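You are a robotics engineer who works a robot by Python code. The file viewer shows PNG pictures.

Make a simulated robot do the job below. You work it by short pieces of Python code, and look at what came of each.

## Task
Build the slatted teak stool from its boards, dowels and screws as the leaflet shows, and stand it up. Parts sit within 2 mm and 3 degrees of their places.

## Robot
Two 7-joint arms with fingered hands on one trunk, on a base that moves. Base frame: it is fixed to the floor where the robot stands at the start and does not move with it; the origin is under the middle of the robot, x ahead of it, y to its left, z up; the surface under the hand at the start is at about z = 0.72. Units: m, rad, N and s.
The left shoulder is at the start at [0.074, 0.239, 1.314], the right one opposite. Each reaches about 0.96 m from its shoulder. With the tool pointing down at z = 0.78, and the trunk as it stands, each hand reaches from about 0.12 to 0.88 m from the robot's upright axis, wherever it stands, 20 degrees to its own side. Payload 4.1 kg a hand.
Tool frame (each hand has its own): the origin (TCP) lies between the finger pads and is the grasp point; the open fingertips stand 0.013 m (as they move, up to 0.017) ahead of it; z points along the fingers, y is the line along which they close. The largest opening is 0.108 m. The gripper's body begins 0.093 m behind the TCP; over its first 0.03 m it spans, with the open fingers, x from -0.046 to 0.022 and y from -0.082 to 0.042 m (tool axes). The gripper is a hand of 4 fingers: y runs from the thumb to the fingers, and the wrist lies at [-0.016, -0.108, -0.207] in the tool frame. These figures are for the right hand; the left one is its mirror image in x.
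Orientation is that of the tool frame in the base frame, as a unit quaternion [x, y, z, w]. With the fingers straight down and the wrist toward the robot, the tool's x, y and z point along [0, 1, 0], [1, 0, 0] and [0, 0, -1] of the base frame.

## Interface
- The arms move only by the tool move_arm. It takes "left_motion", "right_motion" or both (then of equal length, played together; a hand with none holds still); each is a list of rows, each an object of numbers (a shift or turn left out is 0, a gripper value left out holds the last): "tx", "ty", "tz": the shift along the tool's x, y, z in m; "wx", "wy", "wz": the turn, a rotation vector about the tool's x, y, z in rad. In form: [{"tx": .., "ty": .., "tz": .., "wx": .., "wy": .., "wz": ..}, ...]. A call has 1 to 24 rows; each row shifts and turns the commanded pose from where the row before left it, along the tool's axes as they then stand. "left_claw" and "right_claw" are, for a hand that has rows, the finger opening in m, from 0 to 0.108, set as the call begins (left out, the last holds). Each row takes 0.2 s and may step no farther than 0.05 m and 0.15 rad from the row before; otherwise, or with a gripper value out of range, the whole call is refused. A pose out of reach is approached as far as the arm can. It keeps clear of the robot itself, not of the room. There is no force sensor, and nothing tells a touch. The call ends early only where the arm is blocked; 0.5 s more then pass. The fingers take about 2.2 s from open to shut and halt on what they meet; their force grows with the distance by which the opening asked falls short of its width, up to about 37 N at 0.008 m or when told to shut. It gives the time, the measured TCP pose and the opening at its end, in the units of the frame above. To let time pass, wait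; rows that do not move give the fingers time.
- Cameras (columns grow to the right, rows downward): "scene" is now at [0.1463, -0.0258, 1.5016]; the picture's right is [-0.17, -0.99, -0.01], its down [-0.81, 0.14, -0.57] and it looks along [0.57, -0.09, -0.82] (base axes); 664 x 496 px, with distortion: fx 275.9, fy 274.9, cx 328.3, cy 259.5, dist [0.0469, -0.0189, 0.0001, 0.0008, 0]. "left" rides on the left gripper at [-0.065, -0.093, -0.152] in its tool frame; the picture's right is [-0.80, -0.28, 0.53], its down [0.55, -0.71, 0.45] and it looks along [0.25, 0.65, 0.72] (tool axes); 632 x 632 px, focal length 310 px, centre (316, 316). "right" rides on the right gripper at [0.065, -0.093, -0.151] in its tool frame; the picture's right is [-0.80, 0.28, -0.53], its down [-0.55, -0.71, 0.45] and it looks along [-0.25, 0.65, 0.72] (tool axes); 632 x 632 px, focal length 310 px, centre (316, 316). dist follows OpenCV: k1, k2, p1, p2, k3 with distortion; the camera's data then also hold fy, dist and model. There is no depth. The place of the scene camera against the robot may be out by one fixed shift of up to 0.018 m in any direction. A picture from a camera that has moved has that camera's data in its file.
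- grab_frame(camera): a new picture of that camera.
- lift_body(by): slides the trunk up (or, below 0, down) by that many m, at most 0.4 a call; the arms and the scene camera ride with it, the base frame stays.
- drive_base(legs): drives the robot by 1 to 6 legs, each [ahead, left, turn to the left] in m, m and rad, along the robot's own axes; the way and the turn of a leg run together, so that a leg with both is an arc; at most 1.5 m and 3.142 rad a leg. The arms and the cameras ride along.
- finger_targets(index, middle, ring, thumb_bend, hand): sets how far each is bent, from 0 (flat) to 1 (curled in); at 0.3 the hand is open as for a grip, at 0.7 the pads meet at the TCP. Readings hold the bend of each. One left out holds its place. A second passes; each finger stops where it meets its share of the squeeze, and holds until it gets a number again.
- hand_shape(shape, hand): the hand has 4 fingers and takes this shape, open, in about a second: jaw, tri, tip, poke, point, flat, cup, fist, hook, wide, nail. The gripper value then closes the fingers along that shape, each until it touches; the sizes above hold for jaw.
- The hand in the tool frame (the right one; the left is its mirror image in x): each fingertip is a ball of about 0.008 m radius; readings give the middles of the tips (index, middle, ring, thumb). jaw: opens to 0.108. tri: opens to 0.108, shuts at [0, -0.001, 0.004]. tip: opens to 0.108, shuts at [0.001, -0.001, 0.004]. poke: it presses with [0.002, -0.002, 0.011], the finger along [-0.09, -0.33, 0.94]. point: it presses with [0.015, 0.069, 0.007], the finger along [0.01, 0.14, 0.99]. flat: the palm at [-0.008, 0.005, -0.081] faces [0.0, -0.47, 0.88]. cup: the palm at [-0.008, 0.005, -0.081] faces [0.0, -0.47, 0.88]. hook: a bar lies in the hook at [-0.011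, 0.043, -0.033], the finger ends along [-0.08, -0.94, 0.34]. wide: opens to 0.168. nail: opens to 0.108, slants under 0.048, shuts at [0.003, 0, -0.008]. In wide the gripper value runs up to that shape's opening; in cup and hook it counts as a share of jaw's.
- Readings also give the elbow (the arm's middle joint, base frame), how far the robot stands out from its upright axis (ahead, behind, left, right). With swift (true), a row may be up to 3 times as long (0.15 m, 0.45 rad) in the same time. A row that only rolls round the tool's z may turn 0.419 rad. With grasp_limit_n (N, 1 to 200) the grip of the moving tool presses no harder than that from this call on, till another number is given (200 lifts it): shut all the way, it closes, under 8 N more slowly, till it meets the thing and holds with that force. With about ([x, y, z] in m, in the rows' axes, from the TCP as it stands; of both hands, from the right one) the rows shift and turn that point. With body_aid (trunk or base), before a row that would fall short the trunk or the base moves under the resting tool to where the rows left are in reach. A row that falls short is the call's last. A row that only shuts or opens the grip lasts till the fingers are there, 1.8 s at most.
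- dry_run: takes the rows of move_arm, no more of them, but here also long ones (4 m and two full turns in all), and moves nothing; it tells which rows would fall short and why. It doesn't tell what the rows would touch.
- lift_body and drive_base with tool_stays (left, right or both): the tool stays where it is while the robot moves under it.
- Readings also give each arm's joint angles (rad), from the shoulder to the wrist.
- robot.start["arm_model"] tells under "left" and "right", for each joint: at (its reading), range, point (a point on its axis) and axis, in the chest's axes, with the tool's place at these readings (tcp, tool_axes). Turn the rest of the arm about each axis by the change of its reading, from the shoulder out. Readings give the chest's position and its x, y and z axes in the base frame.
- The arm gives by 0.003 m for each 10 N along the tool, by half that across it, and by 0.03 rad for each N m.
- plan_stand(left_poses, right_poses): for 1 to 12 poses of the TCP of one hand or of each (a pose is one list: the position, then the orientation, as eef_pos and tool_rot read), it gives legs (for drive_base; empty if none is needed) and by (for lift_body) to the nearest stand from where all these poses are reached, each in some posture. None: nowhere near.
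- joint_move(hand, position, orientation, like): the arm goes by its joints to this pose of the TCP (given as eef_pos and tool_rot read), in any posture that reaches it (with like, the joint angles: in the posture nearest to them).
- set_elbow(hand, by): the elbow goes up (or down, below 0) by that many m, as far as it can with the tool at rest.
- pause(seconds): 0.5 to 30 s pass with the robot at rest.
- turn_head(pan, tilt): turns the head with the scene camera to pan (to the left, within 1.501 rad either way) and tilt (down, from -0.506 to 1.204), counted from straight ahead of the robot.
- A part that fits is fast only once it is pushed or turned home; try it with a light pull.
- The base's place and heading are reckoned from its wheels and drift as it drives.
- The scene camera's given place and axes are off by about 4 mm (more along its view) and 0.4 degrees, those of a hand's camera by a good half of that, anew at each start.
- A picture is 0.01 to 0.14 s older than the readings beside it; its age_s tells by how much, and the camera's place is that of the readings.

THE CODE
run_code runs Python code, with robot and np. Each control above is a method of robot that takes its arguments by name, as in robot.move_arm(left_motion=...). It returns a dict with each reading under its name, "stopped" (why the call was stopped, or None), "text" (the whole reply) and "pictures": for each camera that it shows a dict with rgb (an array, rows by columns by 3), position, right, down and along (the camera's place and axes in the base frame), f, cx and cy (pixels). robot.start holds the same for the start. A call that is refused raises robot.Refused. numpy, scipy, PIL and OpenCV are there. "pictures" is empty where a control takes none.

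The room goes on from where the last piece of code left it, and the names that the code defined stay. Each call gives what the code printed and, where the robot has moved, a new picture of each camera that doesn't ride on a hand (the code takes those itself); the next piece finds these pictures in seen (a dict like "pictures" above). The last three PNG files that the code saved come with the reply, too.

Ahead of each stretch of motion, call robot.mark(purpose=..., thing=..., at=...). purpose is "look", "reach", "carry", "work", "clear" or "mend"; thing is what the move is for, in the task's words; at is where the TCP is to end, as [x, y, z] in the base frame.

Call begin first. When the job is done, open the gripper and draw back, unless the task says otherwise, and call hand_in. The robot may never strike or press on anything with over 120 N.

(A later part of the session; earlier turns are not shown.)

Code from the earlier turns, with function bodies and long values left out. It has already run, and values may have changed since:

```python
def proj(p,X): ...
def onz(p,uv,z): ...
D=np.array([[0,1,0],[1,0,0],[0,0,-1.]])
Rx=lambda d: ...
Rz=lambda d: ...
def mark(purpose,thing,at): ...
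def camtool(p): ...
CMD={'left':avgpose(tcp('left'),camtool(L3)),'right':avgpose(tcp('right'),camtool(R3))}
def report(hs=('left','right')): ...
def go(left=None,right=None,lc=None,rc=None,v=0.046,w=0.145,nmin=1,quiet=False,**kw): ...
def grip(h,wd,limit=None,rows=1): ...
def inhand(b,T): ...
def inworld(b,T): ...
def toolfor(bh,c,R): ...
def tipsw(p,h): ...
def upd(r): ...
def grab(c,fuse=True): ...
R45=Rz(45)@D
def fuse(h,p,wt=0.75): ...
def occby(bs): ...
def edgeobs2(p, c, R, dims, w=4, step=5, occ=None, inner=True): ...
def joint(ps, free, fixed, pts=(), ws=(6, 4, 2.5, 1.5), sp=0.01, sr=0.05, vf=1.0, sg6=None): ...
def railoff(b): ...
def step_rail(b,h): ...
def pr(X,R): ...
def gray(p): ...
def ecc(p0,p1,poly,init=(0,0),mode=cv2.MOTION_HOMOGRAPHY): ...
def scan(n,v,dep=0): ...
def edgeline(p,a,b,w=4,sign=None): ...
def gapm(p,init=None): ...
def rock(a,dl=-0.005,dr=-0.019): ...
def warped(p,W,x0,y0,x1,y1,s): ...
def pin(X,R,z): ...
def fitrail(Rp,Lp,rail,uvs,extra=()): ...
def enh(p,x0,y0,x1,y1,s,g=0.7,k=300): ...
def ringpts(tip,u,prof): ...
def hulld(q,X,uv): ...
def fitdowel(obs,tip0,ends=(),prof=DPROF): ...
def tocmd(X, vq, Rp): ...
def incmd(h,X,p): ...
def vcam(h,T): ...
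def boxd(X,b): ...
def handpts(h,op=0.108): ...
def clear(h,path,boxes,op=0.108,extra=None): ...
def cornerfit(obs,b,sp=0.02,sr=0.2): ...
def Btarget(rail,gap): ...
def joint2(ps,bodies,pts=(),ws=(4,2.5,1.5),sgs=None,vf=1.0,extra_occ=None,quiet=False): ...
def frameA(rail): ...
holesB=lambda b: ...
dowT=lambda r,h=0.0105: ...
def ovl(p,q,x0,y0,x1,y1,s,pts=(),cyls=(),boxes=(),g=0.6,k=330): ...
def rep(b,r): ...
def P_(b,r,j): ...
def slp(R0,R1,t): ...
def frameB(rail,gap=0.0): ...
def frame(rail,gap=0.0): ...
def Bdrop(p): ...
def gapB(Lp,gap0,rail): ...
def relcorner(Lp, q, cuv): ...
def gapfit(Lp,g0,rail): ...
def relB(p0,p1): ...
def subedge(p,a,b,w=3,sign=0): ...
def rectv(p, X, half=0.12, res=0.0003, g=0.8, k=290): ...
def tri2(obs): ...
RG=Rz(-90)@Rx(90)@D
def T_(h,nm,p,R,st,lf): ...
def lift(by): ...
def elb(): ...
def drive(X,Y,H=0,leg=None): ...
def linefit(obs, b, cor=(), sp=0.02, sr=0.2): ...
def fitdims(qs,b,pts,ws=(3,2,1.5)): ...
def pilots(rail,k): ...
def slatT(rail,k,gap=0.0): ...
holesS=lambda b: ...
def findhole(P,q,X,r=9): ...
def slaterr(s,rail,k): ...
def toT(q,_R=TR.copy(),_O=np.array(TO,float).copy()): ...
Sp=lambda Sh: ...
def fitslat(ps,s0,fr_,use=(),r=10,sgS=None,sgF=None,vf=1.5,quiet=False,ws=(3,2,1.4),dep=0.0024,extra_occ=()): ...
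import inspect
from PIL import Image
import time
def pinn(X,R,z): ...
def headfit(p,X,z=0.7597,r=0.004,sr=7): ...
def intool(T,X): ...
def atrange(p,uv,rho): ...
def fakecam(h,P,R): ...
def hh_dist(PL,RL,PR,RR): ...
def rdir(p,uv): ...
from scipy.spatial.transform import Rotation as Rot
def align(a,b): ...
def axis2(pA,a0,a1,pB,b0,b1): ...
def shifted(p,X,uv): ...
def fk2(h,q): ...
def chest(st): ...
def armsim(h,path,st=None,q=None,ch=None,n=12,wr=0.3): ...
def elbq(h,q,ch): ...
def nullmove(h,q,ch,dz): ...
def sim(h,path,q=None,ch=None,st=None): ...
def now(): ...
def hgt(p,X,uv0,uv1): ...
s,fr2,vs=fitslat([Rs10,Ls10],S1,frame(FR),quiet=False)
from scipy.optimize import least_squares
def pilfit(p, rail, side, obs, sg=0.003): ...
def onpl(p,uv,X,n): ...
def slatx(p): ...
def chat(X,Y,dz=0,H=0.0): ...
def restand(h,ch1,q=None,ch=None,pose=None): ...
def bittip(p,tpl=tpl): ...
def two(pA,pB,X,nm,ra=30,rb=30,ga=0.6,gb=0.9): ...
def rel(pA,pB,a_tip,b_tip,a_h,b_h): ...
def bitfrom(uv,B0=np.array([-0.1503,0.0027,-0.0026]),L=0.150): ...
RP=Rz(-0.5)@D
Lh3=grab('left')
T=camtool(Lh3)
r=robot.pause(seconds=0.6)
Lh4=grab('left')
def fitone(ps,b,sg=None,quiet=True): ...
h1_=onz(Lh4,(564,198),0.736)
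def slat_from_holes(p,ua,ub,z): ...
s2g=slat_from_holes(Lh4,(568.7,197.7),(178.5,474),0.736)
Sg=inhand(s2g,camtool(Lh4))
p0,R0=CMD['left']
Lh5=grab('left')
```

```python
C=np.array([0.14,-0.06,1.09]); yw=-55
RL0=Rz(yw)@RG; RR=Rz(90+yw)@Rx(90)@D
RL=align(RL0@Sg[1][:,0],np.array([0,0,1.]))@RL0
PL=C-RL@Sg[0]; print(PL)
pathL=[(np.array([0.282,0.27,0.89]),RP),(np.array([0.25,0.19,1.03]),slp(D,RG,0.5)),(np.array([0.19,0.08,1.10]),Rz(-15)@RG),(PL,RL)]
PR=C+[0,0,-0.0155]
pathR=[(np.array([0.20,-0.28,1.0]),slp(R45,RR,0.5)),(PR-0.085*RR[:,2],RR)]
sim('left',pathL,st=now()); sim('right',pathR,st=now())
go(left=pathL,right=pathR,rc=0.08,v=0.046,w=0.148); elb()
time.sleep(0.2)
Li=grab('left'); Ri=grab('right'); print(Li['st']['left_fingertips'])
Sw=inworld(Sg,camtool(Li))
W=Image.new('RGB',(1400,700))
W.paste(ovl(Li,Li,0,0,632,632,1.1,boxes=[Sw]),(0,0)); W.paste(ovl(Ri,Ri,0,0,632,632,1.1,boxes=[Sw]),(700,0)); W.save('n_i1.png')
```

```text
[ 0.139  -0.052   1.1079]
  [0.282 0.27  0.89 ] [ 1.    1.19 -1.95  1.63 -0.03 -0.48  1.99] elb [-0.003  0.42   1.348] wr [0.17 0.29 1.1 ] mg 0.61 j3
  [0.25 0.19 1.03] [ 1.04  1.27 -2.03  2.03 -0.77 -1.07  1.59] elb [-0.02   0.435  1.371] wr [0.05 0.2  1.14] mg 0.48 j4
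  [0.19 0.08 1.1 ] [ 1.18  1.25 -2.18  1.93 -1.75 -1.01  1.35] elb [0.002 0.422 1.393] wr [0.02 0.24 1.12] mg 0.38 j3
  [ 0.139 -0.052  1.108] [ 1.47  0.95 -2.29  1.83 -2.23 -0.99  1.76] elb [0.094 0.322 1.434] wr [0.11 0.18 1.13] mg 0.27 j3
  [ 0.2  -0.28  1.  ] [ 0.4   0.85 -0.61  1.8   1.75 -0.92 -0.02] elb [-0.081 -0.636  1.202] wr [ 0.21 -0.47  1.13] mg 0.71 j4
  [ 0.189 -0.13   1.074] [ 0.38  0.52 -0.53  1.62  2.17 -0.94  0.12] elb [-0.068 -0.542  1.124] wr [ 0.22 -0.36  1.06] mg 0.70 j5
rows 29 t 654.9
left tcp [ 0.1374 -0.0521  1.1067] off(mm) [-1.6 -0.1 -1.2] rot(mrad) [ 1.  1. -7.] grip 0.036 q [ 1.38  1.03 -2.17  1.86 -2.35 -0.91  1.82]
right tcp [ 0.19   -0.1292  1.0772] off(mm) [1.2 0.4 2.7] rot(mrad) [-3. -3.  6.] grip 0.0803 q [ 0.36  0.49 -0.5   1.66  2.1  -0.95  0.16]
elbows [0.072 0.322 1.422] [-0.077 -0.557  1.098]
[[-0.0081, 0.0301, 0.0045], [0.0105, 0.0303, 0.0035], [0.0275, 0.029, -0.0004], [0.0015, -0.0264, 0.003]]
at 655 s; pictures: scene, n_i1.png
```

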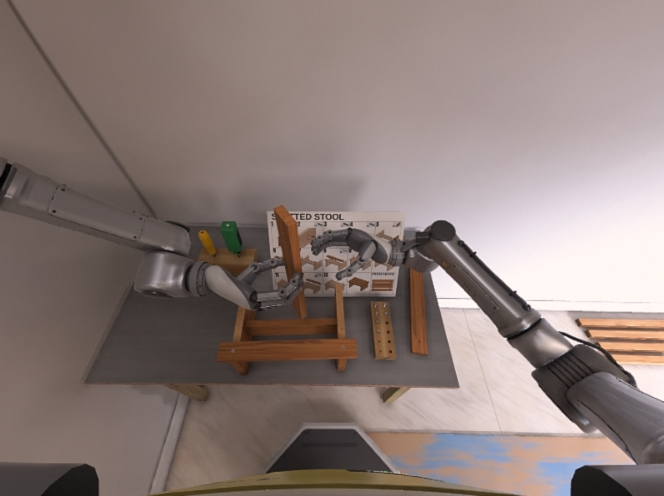

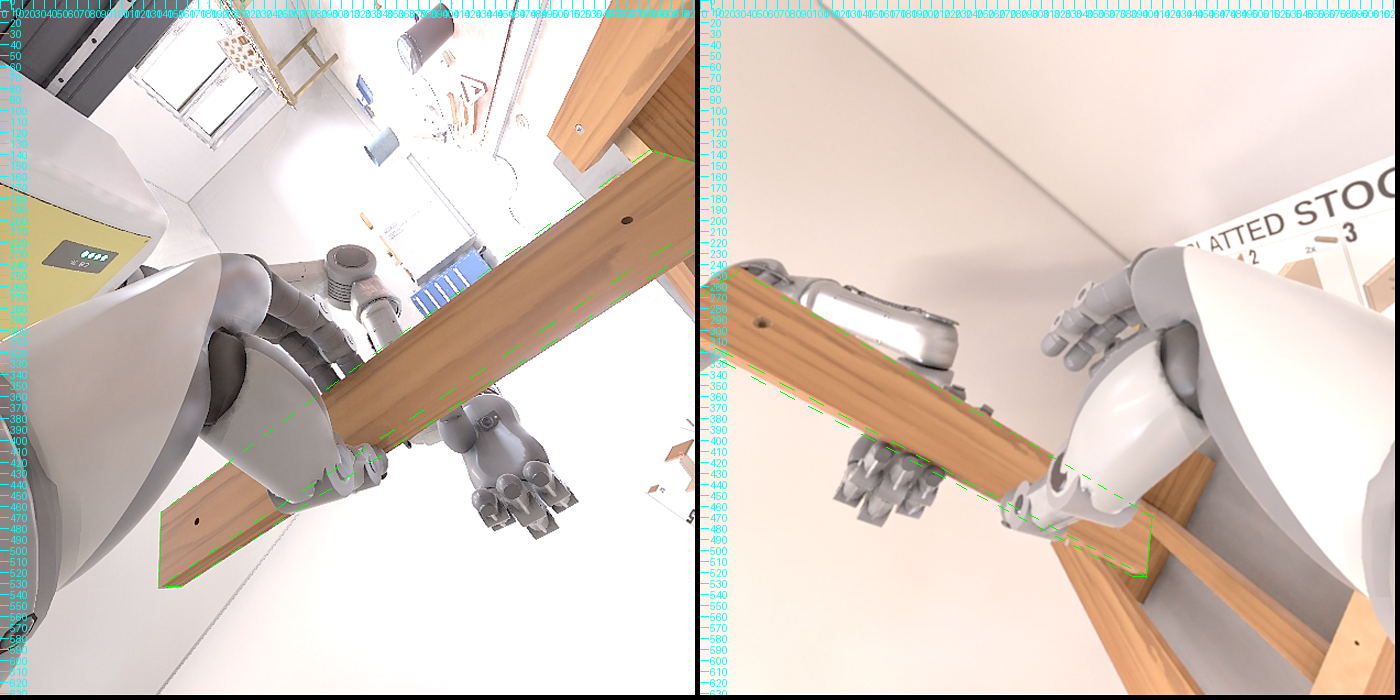

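```python
def axes(p): return np.column_stack([p['right'],p['down'],p['along']])
def inview(b,q,p):
    Q=axes(p)@np.linalg.inv(axes(q)); return (p['position']+Q@(b[0]-q['position']),Q@b[1],b[2])
bod,vs=joint2([Li,Ri],[[Sw]],ws=(6,3,1.5)); print(type(bod),len(bod),type(bod[0]))
b=bod[0][0] if isinstance(bod[0],list) else bod[0]
bL=inview(b,vs[0],Li); bR=inview(b,vs[1],Ri)
print('in left',inhand(bL,camtool(Li))[0],inhand(bL,camtool(Li))[1][:,0],'world R',bR[0],bR[1][:,0],bR[1][:,2],RR[:,2])
W=Image.new('RGB',(1400,700))
W.paste(ovl(vs[0],vs[0],120,110,632,560,1.36,boxes=[b]),(0,0)); W.paste(ovl(vs[1],vs[1],0,200,450,560,1.55,boxes=[b]),(700,0)); W.save('n_i2.png')
```

```text
body 0 shift [0.6 0.7 2. ] turn [-0.28 -0.26 -0.26]
[(0, 0, 203, 0.12), (1, 0, 202, 0.18)] []
<class 'list'> 1 <class 'list'>
in left [-0.0182  0.0039  0.0065] [ 0.9982 -0.0592 -0.0041] world R [ 0.1422 -0.0611  1.0926] [-0.0012  0.0019  1.    ] [-0.5635  0.8261 -0.0022] [-0.5736  0.8192 -0.    ]
at 655 s; pictures: n_i2.png
```

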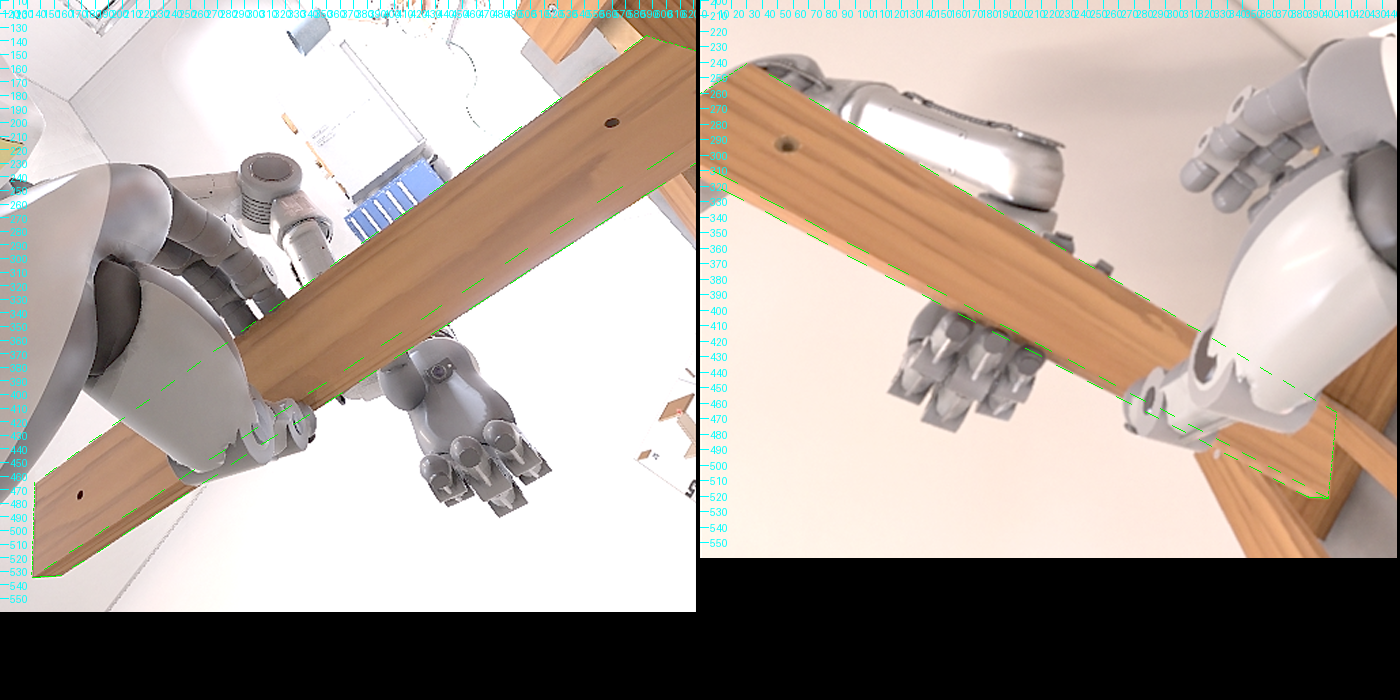

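```python
mark('reach','slat',bR[0]+[0,0,-0.018])
n=bR[1][:,2]*np.sign(bR[1][:,2]@RR[:,2]); x=bR[1][:,0]*np.sign(bR[1][2,0]); RR2=np.column_stack([x,np.cross(n,x),n])
PR=bR[0]-RR2@np.array([0.0175,0.001,0.002]); print(PR)
fuse('right',Ri)
go(right=[(PR-0.03*n,RR2),(PR,RR2)],v=0.02)
time.sleep(0.2)
Li2=grab('left'); Ri2=grab('right')
a=tipsw(Li2,'left'); c_=tipsw(Ri2,'right'); print(np.round(a,4),np.round(c_,4))
bod,vs=joint2([Li2,Ri2],[[b]],ws=(6,3,1.5),quiet=True); b=bod[0][0]
Sh=inhand(inview(b,vs[1],Ri2),camtool(Ri2)); print(Sh[0],Sh[1])
W=Image.new('RGB',(1400,700))
W.paste(ovl(vs[0],vs[0],230,240,510,520,2.5,boxes=[b]),(0,0)); W.paste(ovl(vs[1],vs[1],150,240,430,520,2.5,boxes=[b]),(700,0)); W.save('n_i3.png')
```

```text
[ 0.1425 -0.0633  1.0751]
rows 6 t 656.6
right tcp [ 0.142  -0.0648  1.0761] off(mm) [-0.5 -1.5  1. ] rot(mrad) [ 1. -3.  2.] grip 0.0803 q [ 0.31  0.45 -0.63  1.83  1.94 -0.76  0.27]
[[ 0.1174 -0.0727  1.0968]
 [ 0.1157 -0.0727  1.1154]
 [ 0.1137 -0.0694  1.1325]
 [ 0.1625 -0.0398  1.11  ]] [[ 0.1801 -0.0339  1.0837]
 [ 0.179  -0.0344  1.0657]
 [ 0.1815 -0.0377  1.048 ]
 [ 0.102  -0.0888  1.0701]]
[0.0157 0.0005 0.0033] [[ 1.     -0.0015  0.0034]
 [ 0.0015  1.      0.0026]
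 [-0.0034 -0.0026  1.    ]]
at 657 s; pictures: scene, n_i3.png
```

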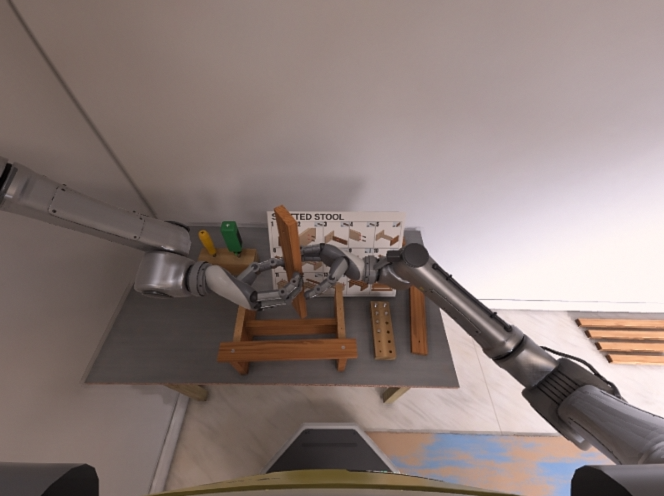

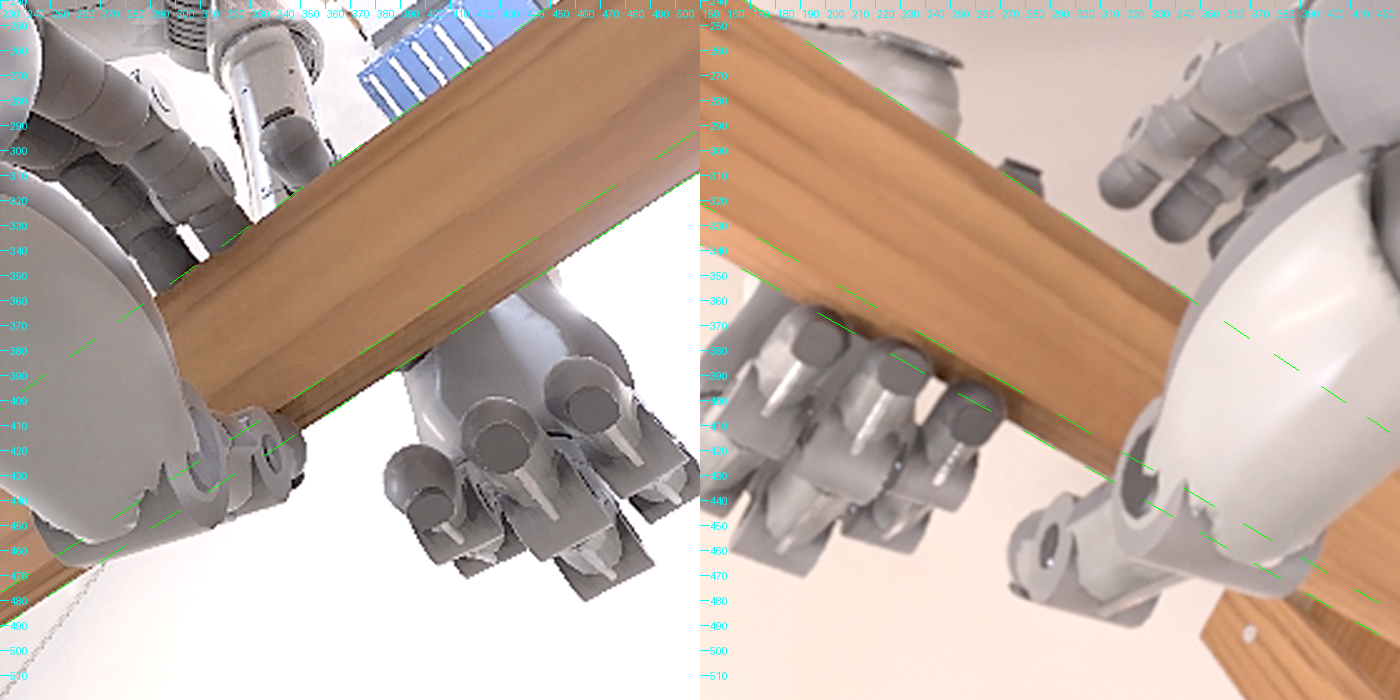

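```python
grip('right',0.025,limit=200)
r=robot.pause(seconds=0.5); upd(r); st=now(); print(st['right_fingertips'],st['right_grip_width'])
if 0.033<st['right_grip_width']<0.047:
    mark('clear','slat',CMD['left'][0]-0.08*RL0[:,2])
    grip('left',0.07)
    time.sleep(0.1)
    Li3=grab('left'); Ri3=grab('right')
    bod,vs=joint2([Li3,Ri3],[[b]],ws=(6,3,1.5),quiet=False); b=bod[0][0]
    Sh=inhand(inview(b,vs[1],Ri3),camtool(Ri3)); print(Sh[0],Sh[1],Ri3['st']['right_fingertips'])
    W=Image.new('RGB',(1400,700))
    W.paste(ovl(vs[0],vs[0],120,110,632,560,1.36,boxes=[b]),(0,0)); W.paste(ovl(vs[1],vs[1],0,130,500,600,1.4,boxes=[b]),(700,0)); W.save('n_i4.png')
```

```text
right grip 0.0356 bend [0.56, 0.55, 0.55, 0.55] tips [[0.009, 0.0271, 0.0033], [-0.0102, 0.0278, 0.0045], [-0.0277, 0.0278, 0.0007], [-0.0022, -0.0285, 0.0031]]
[[0.009, 0.0271, 0.0033], [-0.0102, 0.0278, 0.0045], [-0.0277, 0.0278, 0.0007], [-0.0022, -0.0285, 0.0031]] 0.0351
left grip 0.0708 bend [0.43, 0.43, 0.44, 0.44] tips [[-0.0091, 0.0439, 0.0035], [0.0096, 0.0443, 0.004], [0.0283, 0.0435, -0.0001], [0.0051, -0.0436, 0.0038]]
body 0 shift [-0.6 -0.2  0. ] turn [ 1.07 -0.16 -0.33]
[(0, 0, 206, 0.1), (1, 0, 242, 0.1)] []
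[0.0163 0.0003 0.0031] [[ 0.9997  0.0133  0.0188]
 [-0.0134  0.9999  0.0086]
 [-0.0187 -0.0089  0.9998]] [[0.009, 0.0271, 0.0033], [-0.0102, 0.0278, 0.0045], [-0.027, 0.0283, 0.0006], [-0.0022, -0.0285, 0.0031]]
at 661 s; pictures: scene, n_i4.png
```

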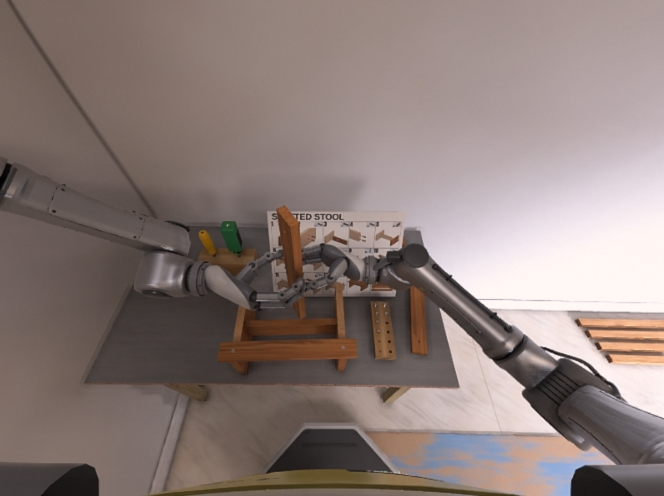

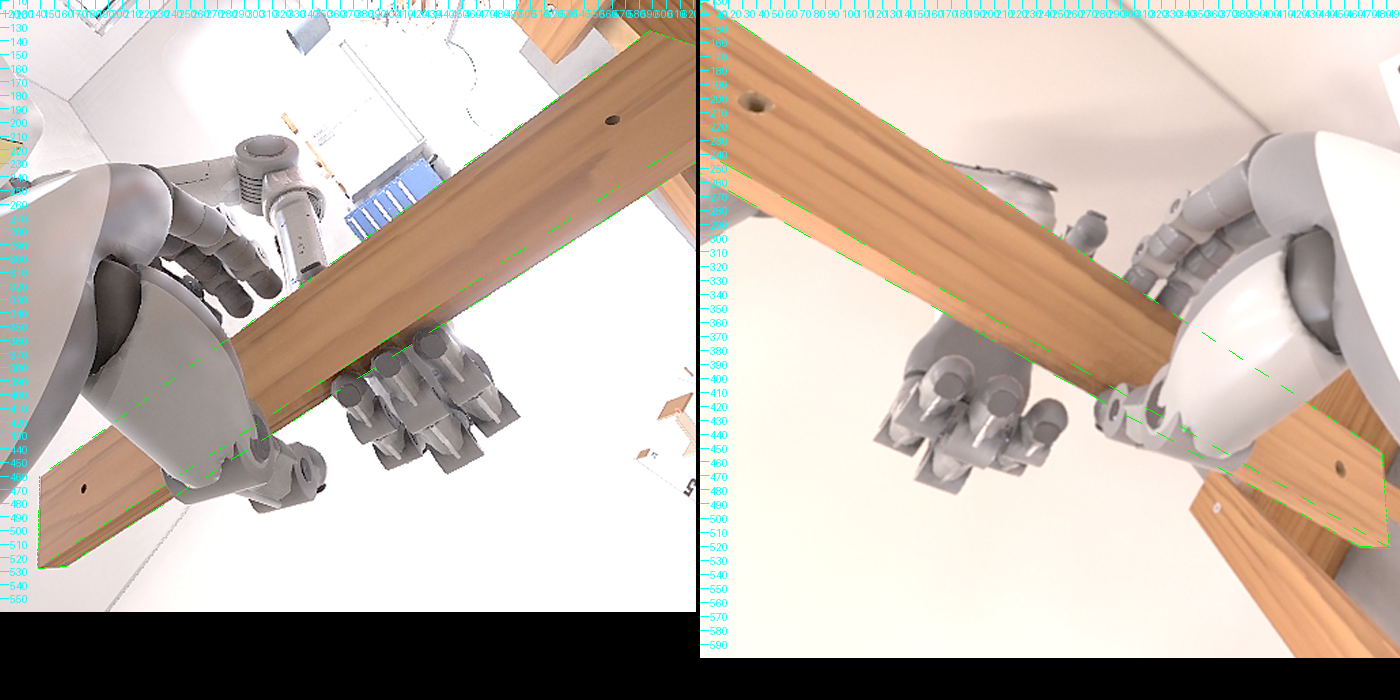

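```python
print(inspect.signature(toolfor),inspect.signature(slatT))
FR=(fr2[0][0]+np.array([0.001,0.001,0]),fr2[0][1],fr2[0][2])
T2=slatT(FR,1,0.014); print(T2[0],T2[1])
# make the in-hand slat frame z point to the countersink side (toward the right palm)
if Sh[1][2,2]>0: Sh=(Sh[0],Sh[1]@np.diag([1,-1,-1.]),Sh[2])
if (T2[1][:,0]@np.array([0,1,0]))*Sh[1][0,0]<0: Sh=(Sh[0],Sh[1]@np.diag([-1,-1,1.]),Sh[2])
ax=FR[1][:,1] if abs(FR[1][0,1])>0.9 else FR[1][:,2]; ax=ax*np.sign(ax[0]); print(ax)
Ph,Rh=toolfor(Sh,T2[0]+0.0125*ax,T2[1]); print(Ph,Rh)
VW2=(np.array([0.24,0.215,0.965]),Rz(-20)@RG)
p0,R0=CMD['left']
pathL=[(p0-0.07*RL0[:,2],R0),(np.array([0.16,0.14,1.05]),Rz(-35)@RG),VW2]
pr0,Rr0=CMD['right']
pathR=[(pr0,Rr0),(np.array([0.14,-0.085,1.06]),slp(Rr0,Rh,0.3))]
sim('left',pathL,st=now()); sim('right',pathR+[(np.array([0.13,-0.085,0.98]),slp(Rr0,Rh,0.85)),(Ph+[0,-0.015,0.04],Rh),(Ph,Rh)],st=now())
```

```text
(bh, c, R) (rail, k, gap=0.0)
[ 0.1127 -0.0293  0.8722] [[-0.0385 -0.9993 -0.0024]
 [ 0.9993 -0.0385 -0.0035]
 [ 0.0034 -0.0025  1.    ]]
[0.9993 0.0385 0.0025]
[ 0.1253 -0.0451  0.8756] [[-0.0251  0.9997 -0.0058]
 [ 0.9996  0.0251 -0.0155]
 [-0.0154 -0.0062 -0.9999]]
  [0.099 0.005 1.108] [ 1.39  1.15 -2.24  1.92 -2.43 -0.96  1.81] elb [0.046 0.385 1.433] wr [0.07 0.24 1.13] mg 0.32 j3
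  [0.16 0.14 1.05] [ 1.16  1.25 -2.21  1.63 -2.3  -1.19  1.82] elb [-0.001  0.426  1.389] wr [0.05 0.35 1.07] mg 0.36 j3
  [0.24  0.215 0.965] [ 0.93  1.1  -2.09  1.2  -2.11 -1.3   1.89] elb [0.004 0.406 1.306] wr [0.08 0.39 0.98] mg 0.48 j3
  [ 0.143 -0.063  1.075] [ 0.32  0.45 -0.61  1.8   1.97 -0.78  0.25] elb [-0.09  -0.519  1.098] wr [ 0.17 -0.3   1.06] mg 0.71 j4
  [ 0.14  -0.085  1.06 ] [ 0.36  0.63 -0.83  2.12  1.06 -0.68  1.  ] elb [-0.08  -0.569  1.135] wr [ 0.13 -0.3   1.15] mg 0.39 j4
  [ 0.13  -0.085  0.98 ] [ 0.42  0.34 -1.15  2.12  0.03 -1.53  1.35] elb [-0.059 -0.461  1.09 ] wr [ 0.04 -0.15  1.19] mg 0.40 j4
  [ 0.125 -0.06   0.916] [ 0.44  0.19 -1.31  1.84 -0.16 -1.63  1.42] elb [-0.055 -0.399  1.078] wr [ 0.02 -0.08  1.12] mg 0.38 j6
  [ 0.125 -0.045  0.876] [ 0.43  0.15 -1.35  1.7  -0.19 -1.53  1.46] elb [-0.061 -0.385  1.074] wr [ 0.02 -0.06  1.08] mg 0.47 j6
at 661 s; pictures: none, as the robot has not moved
```

```python
mark('carry','slat',Ph+[0,0,-0.014])
go(left=pathL,right=[pathR[1]],v=0.04,quiet=True)
go(right=[(np.array([0.13,-0.085,0.98]),slp(Rr0,Rh,0.85)),(Ph+[0,-0.015,0.04],Rh),(Ph,Rh)],v=0.035,w=0.148); elb()
time.sleep(0.2)
Lj=grab('left'); Rj=grab('right')
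Sw=inworld(Sh,camtool(Rj))
S1f=slatT(FR,0,0)
def fitk(ps,Sw,FRx,k,quiet=False,ws=(5,2.5,1.4)):
    fixed=list(frame(FRx))+[slatT(FRx,j,0) for j in range(k)]
    bod,vs=joint2(ps,[[Sw],fixed],ws=ws,quiet=quiet); return bod[0][0],bod[1],vs
s,fx,vs=fitk([Lj,Rj],Sw,FR,1); slaterr(s,fx[0],1)
W=Image.new('RGB',(1440,900))
W.paste(ovl(vs[0],vs[0],230,0,530,375,2.4,boxes=[s]+list(fx)),(0,0)); W.paste(ovl(vs[1],vs[1],0,130,632,632,1.13,boxes=[s]+list(fx)),(722,0)); W.save('n_j1.png')
```

```text
rows 14 t 666.7
right tcp [ 0.1261 -0.0436  0.8739] off(mm) [ 0.8  1.5 -1.7] rot(mrad) [-4. -2. -2.] grip 0.0326 q [ 0.47  0.15 -1.4   1.7  -0.18 -1.55  1.52]
elbows [-0.01   0.375  1.31 ] [-0.063 -0.411  1.064]
body 0 shift [ 0.  15.2  2.1] turn [ 0.8  -7.51 -0.67]
body 1 shift [ 0.5 -0.2 -0.6] turn [-0.29  0.14 -0.24]
[(0, 0, 17, 0.3), (0, 1, 3, 0.64), (0, 2, 138, 0.13), (0, 3, 15, 0.64), (0, 4, 29, 0.12), (1, 0, 63, 0.41), (1, 1, 43, 0.08), (1, 2, 53, 0.5), (1, 3, 12, 0.34), (1, 4, 186, 0.09)] []
hole-pilot mm L [12.2  16.46 16.82] R [ 9.77 16.4  13.86] roll -7.79
at 667 s; pictures: scene, n_j1.png
```

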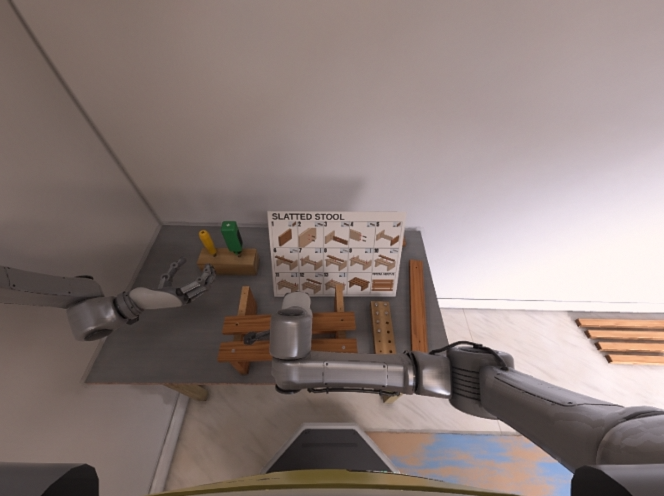

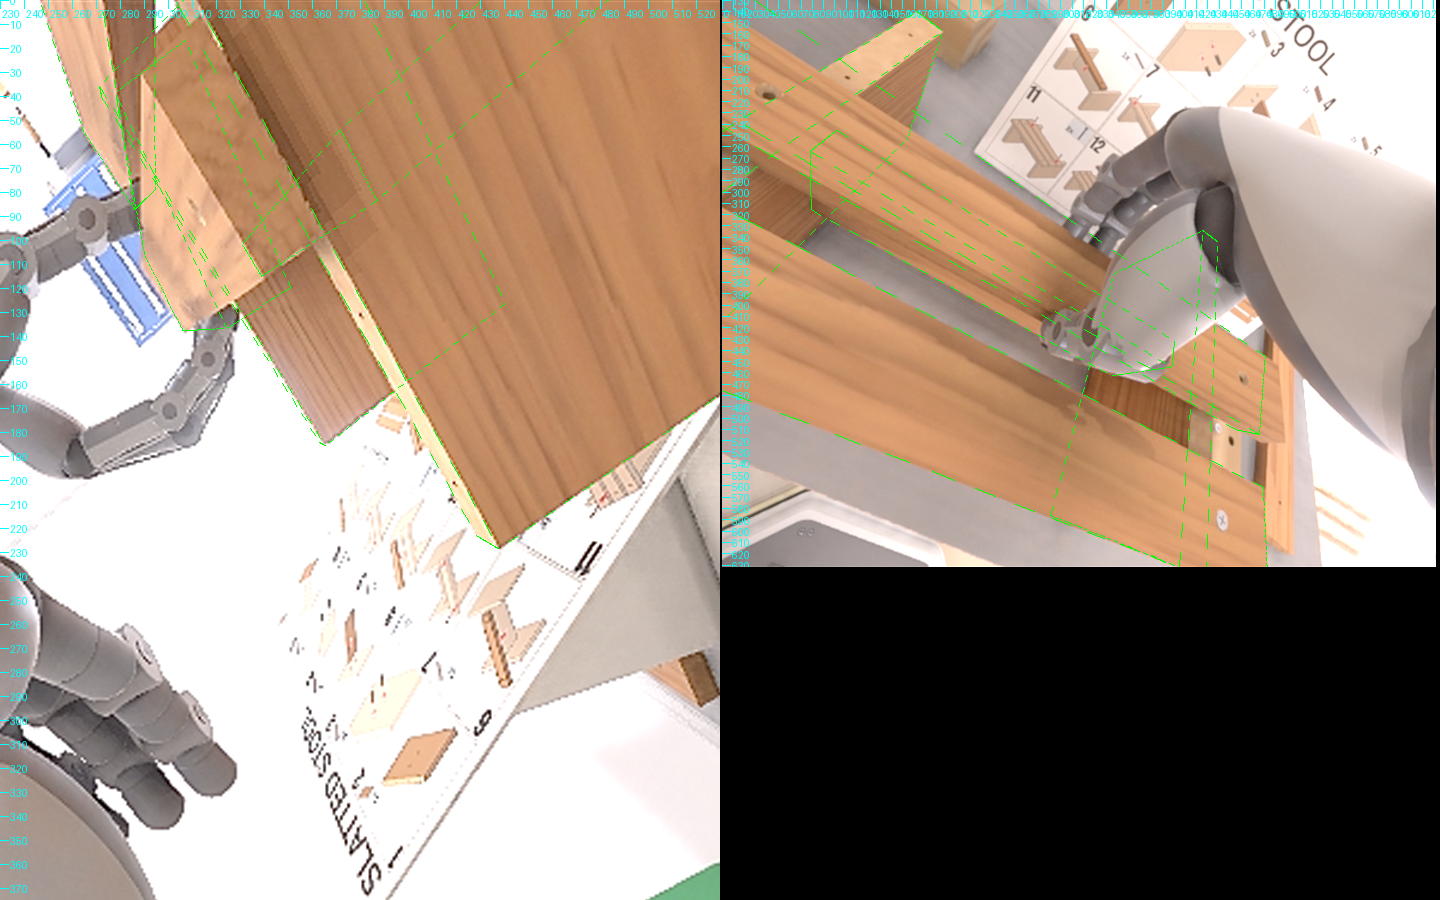

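```python
print(Rj['st']['right_fingertips'])
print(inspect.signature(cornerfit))
W=Image.new('RGB',(1440,1440))
W.paste(enh(Lj,240,0,400,160,4.5,0.8),(0,0)); W.paste(enh(Rj,0,140,180,320,4,0.8),(720,0)); W.paste(enh(Rj,380,400,520,540,5,0.8),(0,720)); W.paste(enh(Rj,240,310,400,470,4.5,0.8),(720,720)); W.save('n_j2.png')
```

```text
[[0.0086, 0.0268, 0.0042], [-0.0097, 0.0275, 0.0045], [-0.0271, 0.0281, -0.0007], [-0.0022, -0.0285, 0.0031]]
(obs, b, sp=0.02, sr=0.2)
at 667 s; pictures: n_j2.png
```

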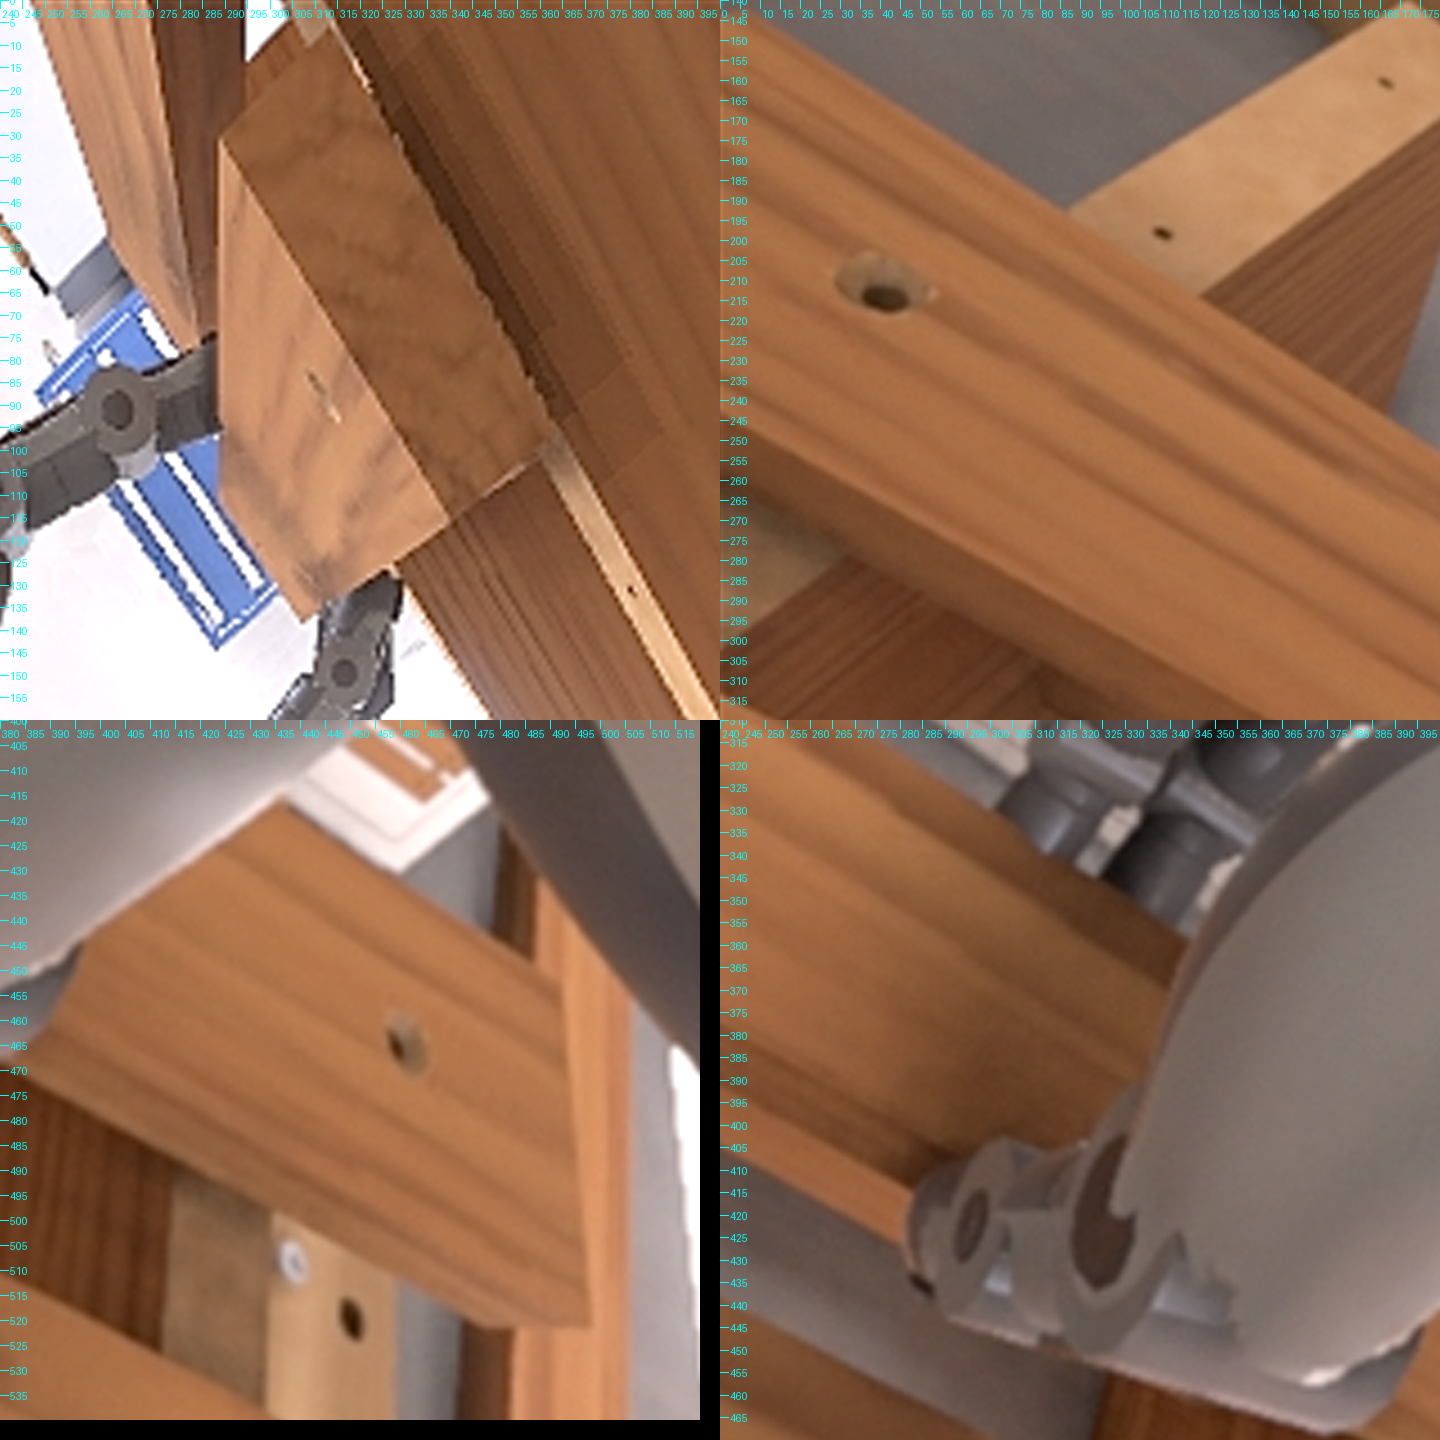

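```python
def ptfit(obs,b):
    def mk(x): return (b[0]+x[:3],Rot.from_rotvec(x[3:]).as_matrix()@b[1],b[2])
    def f(x):
        c=mk(x); return np.r_[np.concatenate([proj(p,c[0]+c[1]@np.array(l))-np.array(uv) for p,l,uv in obs]),x[:3]/0.03,x[3:]/0.15]
    s=least_squares(f,np.zeros(6),x_scale=1e-2); print('ptfit res',np.round(s.fun[:2*len(obs)],1)); return mk(s.x)
fixed=list(frame(FR))+[slatT(FR,0,0)]
bod,v0=joint2([Lj,Rj],[fixed],ws=(5,2.5,1.4),quiet=True,extra_occ=[Sw]); FRj=bod[0][0]
print(Sw[1])
obs=[(v0[1],(0.1396,0,0.008),(41.0,210.7)),(v0[1],(-0.1396,0,0.008),(461.8,465.0)),(v0[1],(-0.175,0.023,0.008),(498,521)),
     (v0[0],(0.175,0.023,0.008),(289,31)),(v0[0],(0.175,-0.023,0.008),(339.5,116.5)),(v0[0],(0.175,-0.023,-0.008),(362,96)),(v0[0],(-0.175,-0.023,0.008),(307,138.5))]
s=ptfit(obs,Sw); slaterr(s,FRj,1)
s,fx,vs=fitk([Lj,Rj],s,FRj,1,ws=(2.5,1.6,1.2)); slaterr(s,fx[0],1)
Sh1=inhand(inview(s,vs[1],Rj),camtool(Rj)); print(Sh1[0],Sh1[1])
```

```text
[[-0.0367 -0.9993 -0.0049]
 [ 0.9993 -0.0367  0.0007]
 [-0.0009 -0.0049  1.    ]]
ptfit res [ 0.3  0.2 -0.6 -0.8  0.4  0.7 -0.9 -0.6 -0.1  0.2  0.8  0.5  0.1  0.1]
hole-pilot mm L [10.58  0.43  7.22] R [11.44  0.57 14.67] roll -0.46
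body 0 shift [ 0.7  0.5 -0.5] turn [0.03 0.75 0.  ]
body 1 shift [ 1.1 -0.1 -0.1] turn [0.03 0.01 0.17]
[(0, 0, 70, 0.14), (0, 1, 4, 0.4), (0, 2, 137, 0.13), (0, 3, 17, 0.61), (0, 4, 27, 0.1), (1, 0, 47, 0.35), (1, 1, 1, 0.03), (1, 2, 38, 0.06), (1, 3, 8, 0.11), (1, 4, 12, 0.15)] []
hole-pilot mm L [10.67  1.19  6.85] R [10.81  1.29 14.18] roll 0.29
[0.0169 0.0013 0.0035] [[ 0.9999 -0.0149  0.0062]
 [-0.0149 -0.9999 -0.0038]
 [ 0.0063  0.0037 -1.    ]]
at 667 s; pictures: none, as the robot has not moved
```

```python
FRr=inview(fx[0],vs[1],Rj)
T2=slatT(FRr,1,-0.0008)
Pt,Rt_=toolfor(Sh1,T2[0]+0.0122*ax,T2[1])
T=camtool(Rj); p0,R0=CMD['right']; Pn=p0+(Pt-T[0]); Rn=Rt_@T[1].T@R0; print(Pn-p0)
go(right=[(Pn+[0,0,0.005],Rn),(Pn,Rn)],v=0.004)
time.sleep(0.2)
Lj2=grab('left'); Rj2=grab('right')
s0=inworld(Sh1,camtool(Rj2)); s0=inview(s0,Rj,vs[1])
s,fx,vs=fitk([Lj2,Rj2],s0,fx[0],1,ws=(3,1.8,1.2)); slaterr(s,fx[0],1)
W=Image.new('RGB',(1440,720))
W.paste(ovl(vs[0],vs[0],240,0,400,160,4.5,boxes=[s]+list(fx)),(0,0)); W.paste(ovl(vs[1],vs[1],220,330,400,510,4,boxes=[s]+list(fx)),(720,0)); W.save('n_j3.png')
```

```text
[ 0.0015 -0.0006 -0.0118]
rows 5 t 668.2
right tcp [ 0.1273 -0.0457  0.8646] off(mm) [ 0.4 -0.   0.8] rot(mrad) [-2.  1.  0.] grip 0.0326 q [ 0.45  0.17 -1.4   1.68 -0.18 -1.5   1.54]
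body 0 shift [0.3 1.8 0.6] turn [-0.18 -0.25  0.17]
body 1 shift [-0.7 -0.4  0.9] turn [-0.01  0.14 -0.21]
[(0, 0, 68, 0.16), (0, 1, 1, 0.75), (0, 2, 115, 0.1), (0, 3, 16, 0.33), (0, 4, 27, 0.11), (1, 0, 56, 0.2), (1, 1, 42, 0.09), (1, 2, 48, 0.18), (1, 3, 11, 0.15)] []
hole-pilot mm L [11.42  1.18  0.36] R [13.65  1.26  0.83] roll 0.07
at 668 s; pictures: scene, n_j3.png
```

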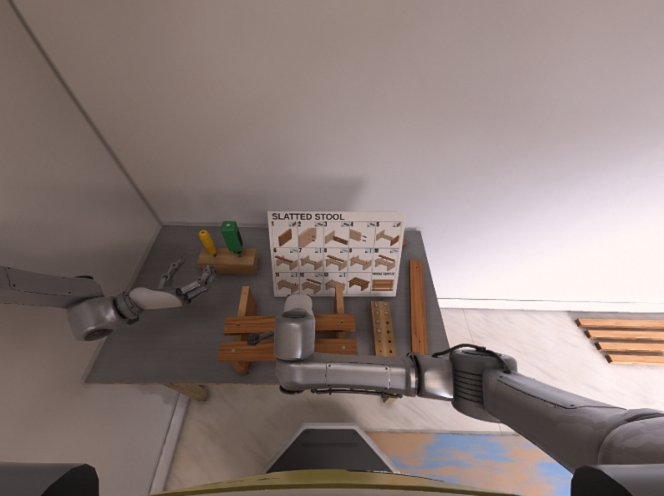

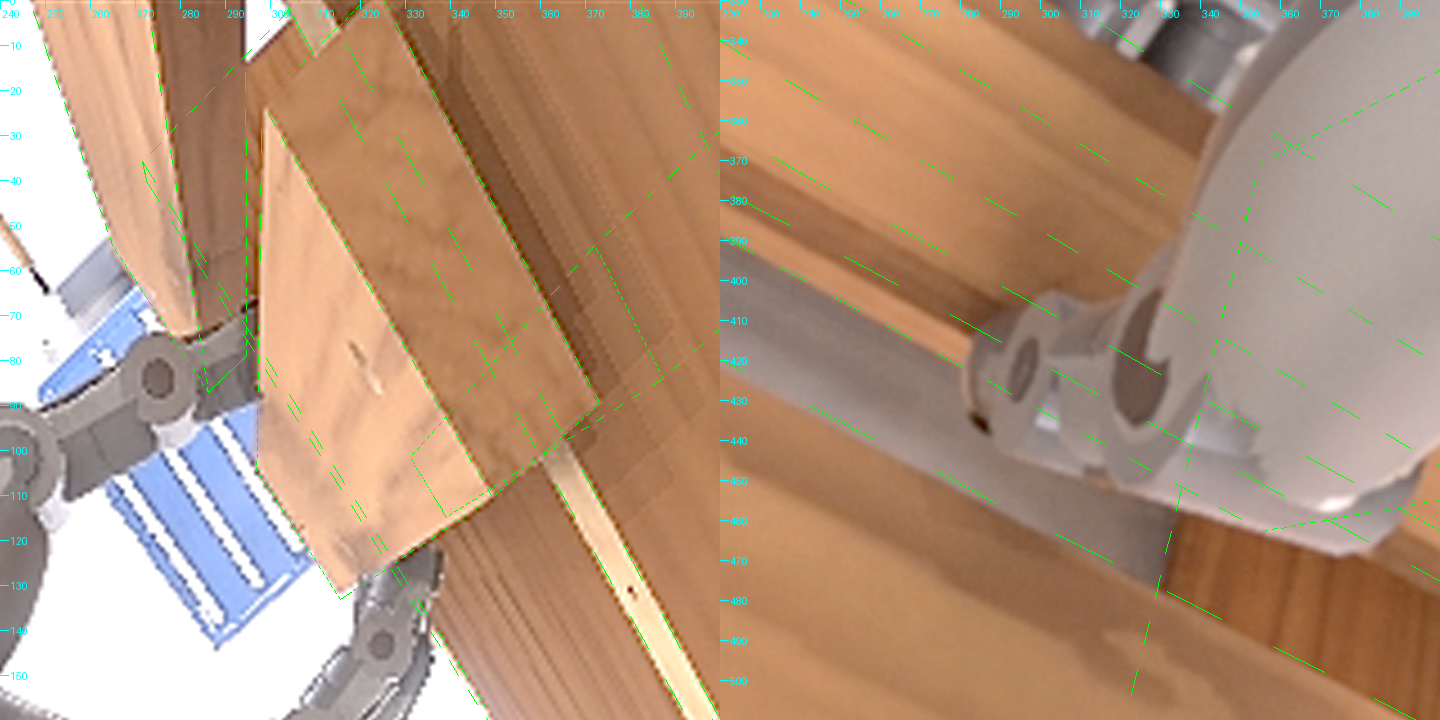

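```python
FRj=fx[0]; s1f=slatT(FRj,0,0)
ax=pilots(FRj,1)[0]-pilots(FRj,0)[0]; ax/=np.linalg.norm(ax); ay=np.cross([0,0,1.],ax)
th=inview((tipsw(Rj2,'right')[3],np.eye(3),None),Rj2,vs[1])[0]; print(th, (th-s1f[0])@ax-0.023)
for uv in [(296.5,66),(290,69),(283,74),(276,74),(268,77),(260,81)]:
    X=onpl(vs[0],uv,th,ay); print(uv,round(((X-s1f[0])@ax-0.023)*1000,1),round(X[2],4))
enh(Lj2,255,50,315,110,16,0.6).save('n_j4.png')
```

```text
[ 0.0972 -0.0494  0.8585] 0.017564231618576294
(296.5, 66) 10.3 0.8568
(290, 69) 8.2 0.8637
(283, 74) 7.0 0.8721
(276, 74) 2.7 0.8779
(268, 77) -0.3 0.8861
(260, 81) -2.8 0.8949
at 668 s; pictures: n_j4.png
```

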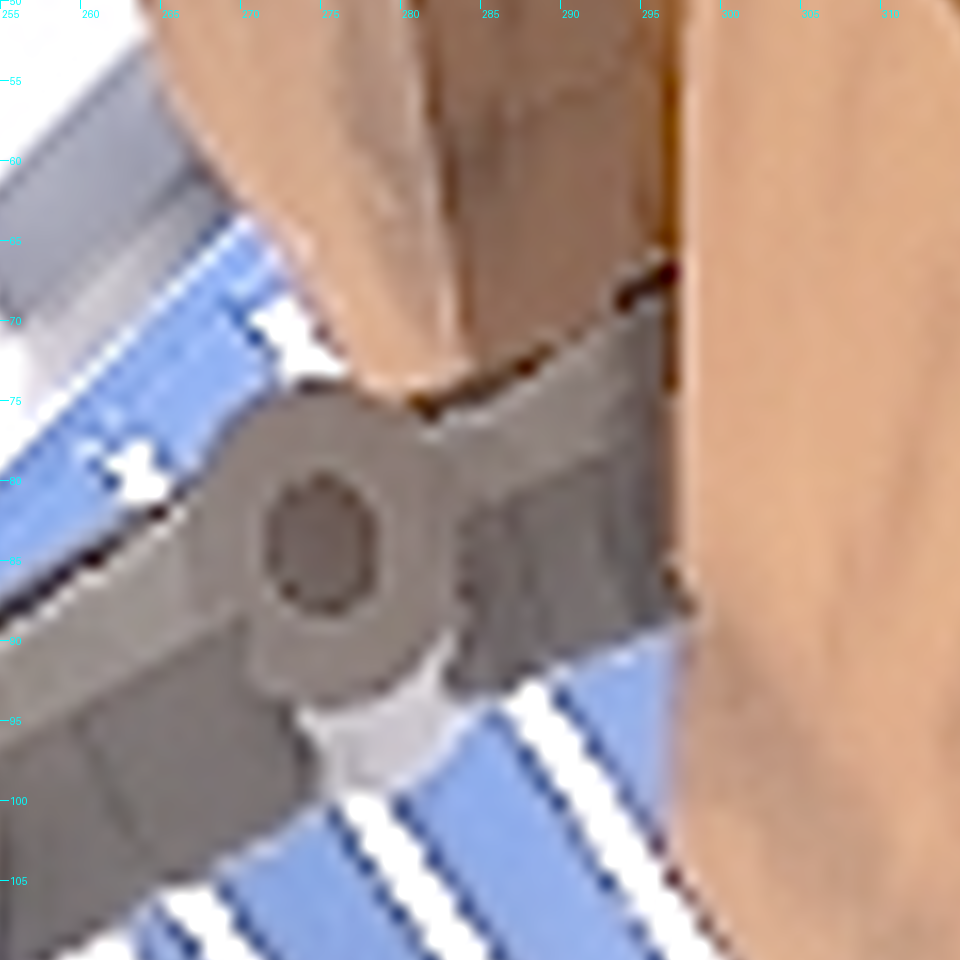

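```python
p0,R0=CMD['right']
Pn=p0-0.0045*ax-0.0011*ay+[0,0,0.0004]; Rn=Rz(-0.45)@R0
go(right=[(Pn,Rn)],v=0.003)
mark('clear','slat',Pn+[0,0,0.05])
go(right=[(Pn+0.0012*ax,Rn)],rc=0.049,nmin=4)
print(now()['right_fingertips'])
go(right=[(Pn+0.0022*ax+[0,0,0.02],Rn),(Pn+0.0022*ax+[0,-0.005,0.05],Rn)],v=0.012)
time.sleep(0.2)
Lj3=grab('left'); Rj3=grab('right')
s0=(s[0]-0.0045*ax-0.0011*ay,Rz(-0.45)@s[1],s[2])
s,fx,vs=fitk([Lj3,Rj3],s0,fx[0],1,ws=(4,2,1.2)); slaterr(s,fx[0],1)
W=Image.new('RGB',(1440,720))
W.paste(ovl(vs[0],vs[0],240,0,400,160,4.5,boxes=[s]+list(fx)),(0,0)); W.paste(ovl(vs[1],vs[1],0,130,632,632,1.13,boxes=[s]+list(fx)),(720,0)); W.save('n_j5.png')
```

```text
rows 2 t 669.9
right tcp [ 0.1228 -0.0469  0.8653] off(mm) [0.4 0.  1.1] rot(mrad) [-7.  3.  0.] grip 0.0325 q [ 0.44  0.16 -1.4   1.68 -0.19 -1.51  1.54]
rows 4 t 671.8
right tcp [ 0.1232 -0.047   0.8653] off(mm) [-0.4 -0.1  1.1] rot(mrad) [-5.  4.  0.] grip 0.0493 q [ 0.44  0.16 -1.4   1.69 -0.19 -1.51  1.54]
[[0.0087, 0.032, 0.0049], [-0.01, 0.0325, 0.0035], [-0.0272, 0.0332, -0.0001], [-0.0031, -0.0336, 0.0032]]
rows 6 t 673.3
right tcp [ 0.1253 -0.053   0.9152] off(mm) [ 0.8 -1.1  1. ] rot(mrad) [-4.  2. -0.] grip 0.0488 q [ 0.46  0.18 -1.35  1.83 -0.16 -1.63  1.48]
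body 0 shift [ 0.1 -1.3  1. ] turn [-0.14 -0.28  0.4 ]
body 1 shift [-0.2 -0.5  0.8] turn [ 0.04 -0.04  0.02]
[(0, 0, 56, 0.06), (0, 1, 3, 0.83), (0, 2, 120, 0.14), (0, 3, 20, 0.21), (0, 4, 28, 0.12), (1, 0, 76, 0.39), (1, 2, 62, 0.4), (1, 3, 36, 0.12), (1, 4, 185, 0.11)] []
hole-pilot mm L [ 7.5  -0.75  0.11] R [ 9.4  -0.68  1.51] roll -0.2
at 673 s; pictures: scene, n_j5.png
```

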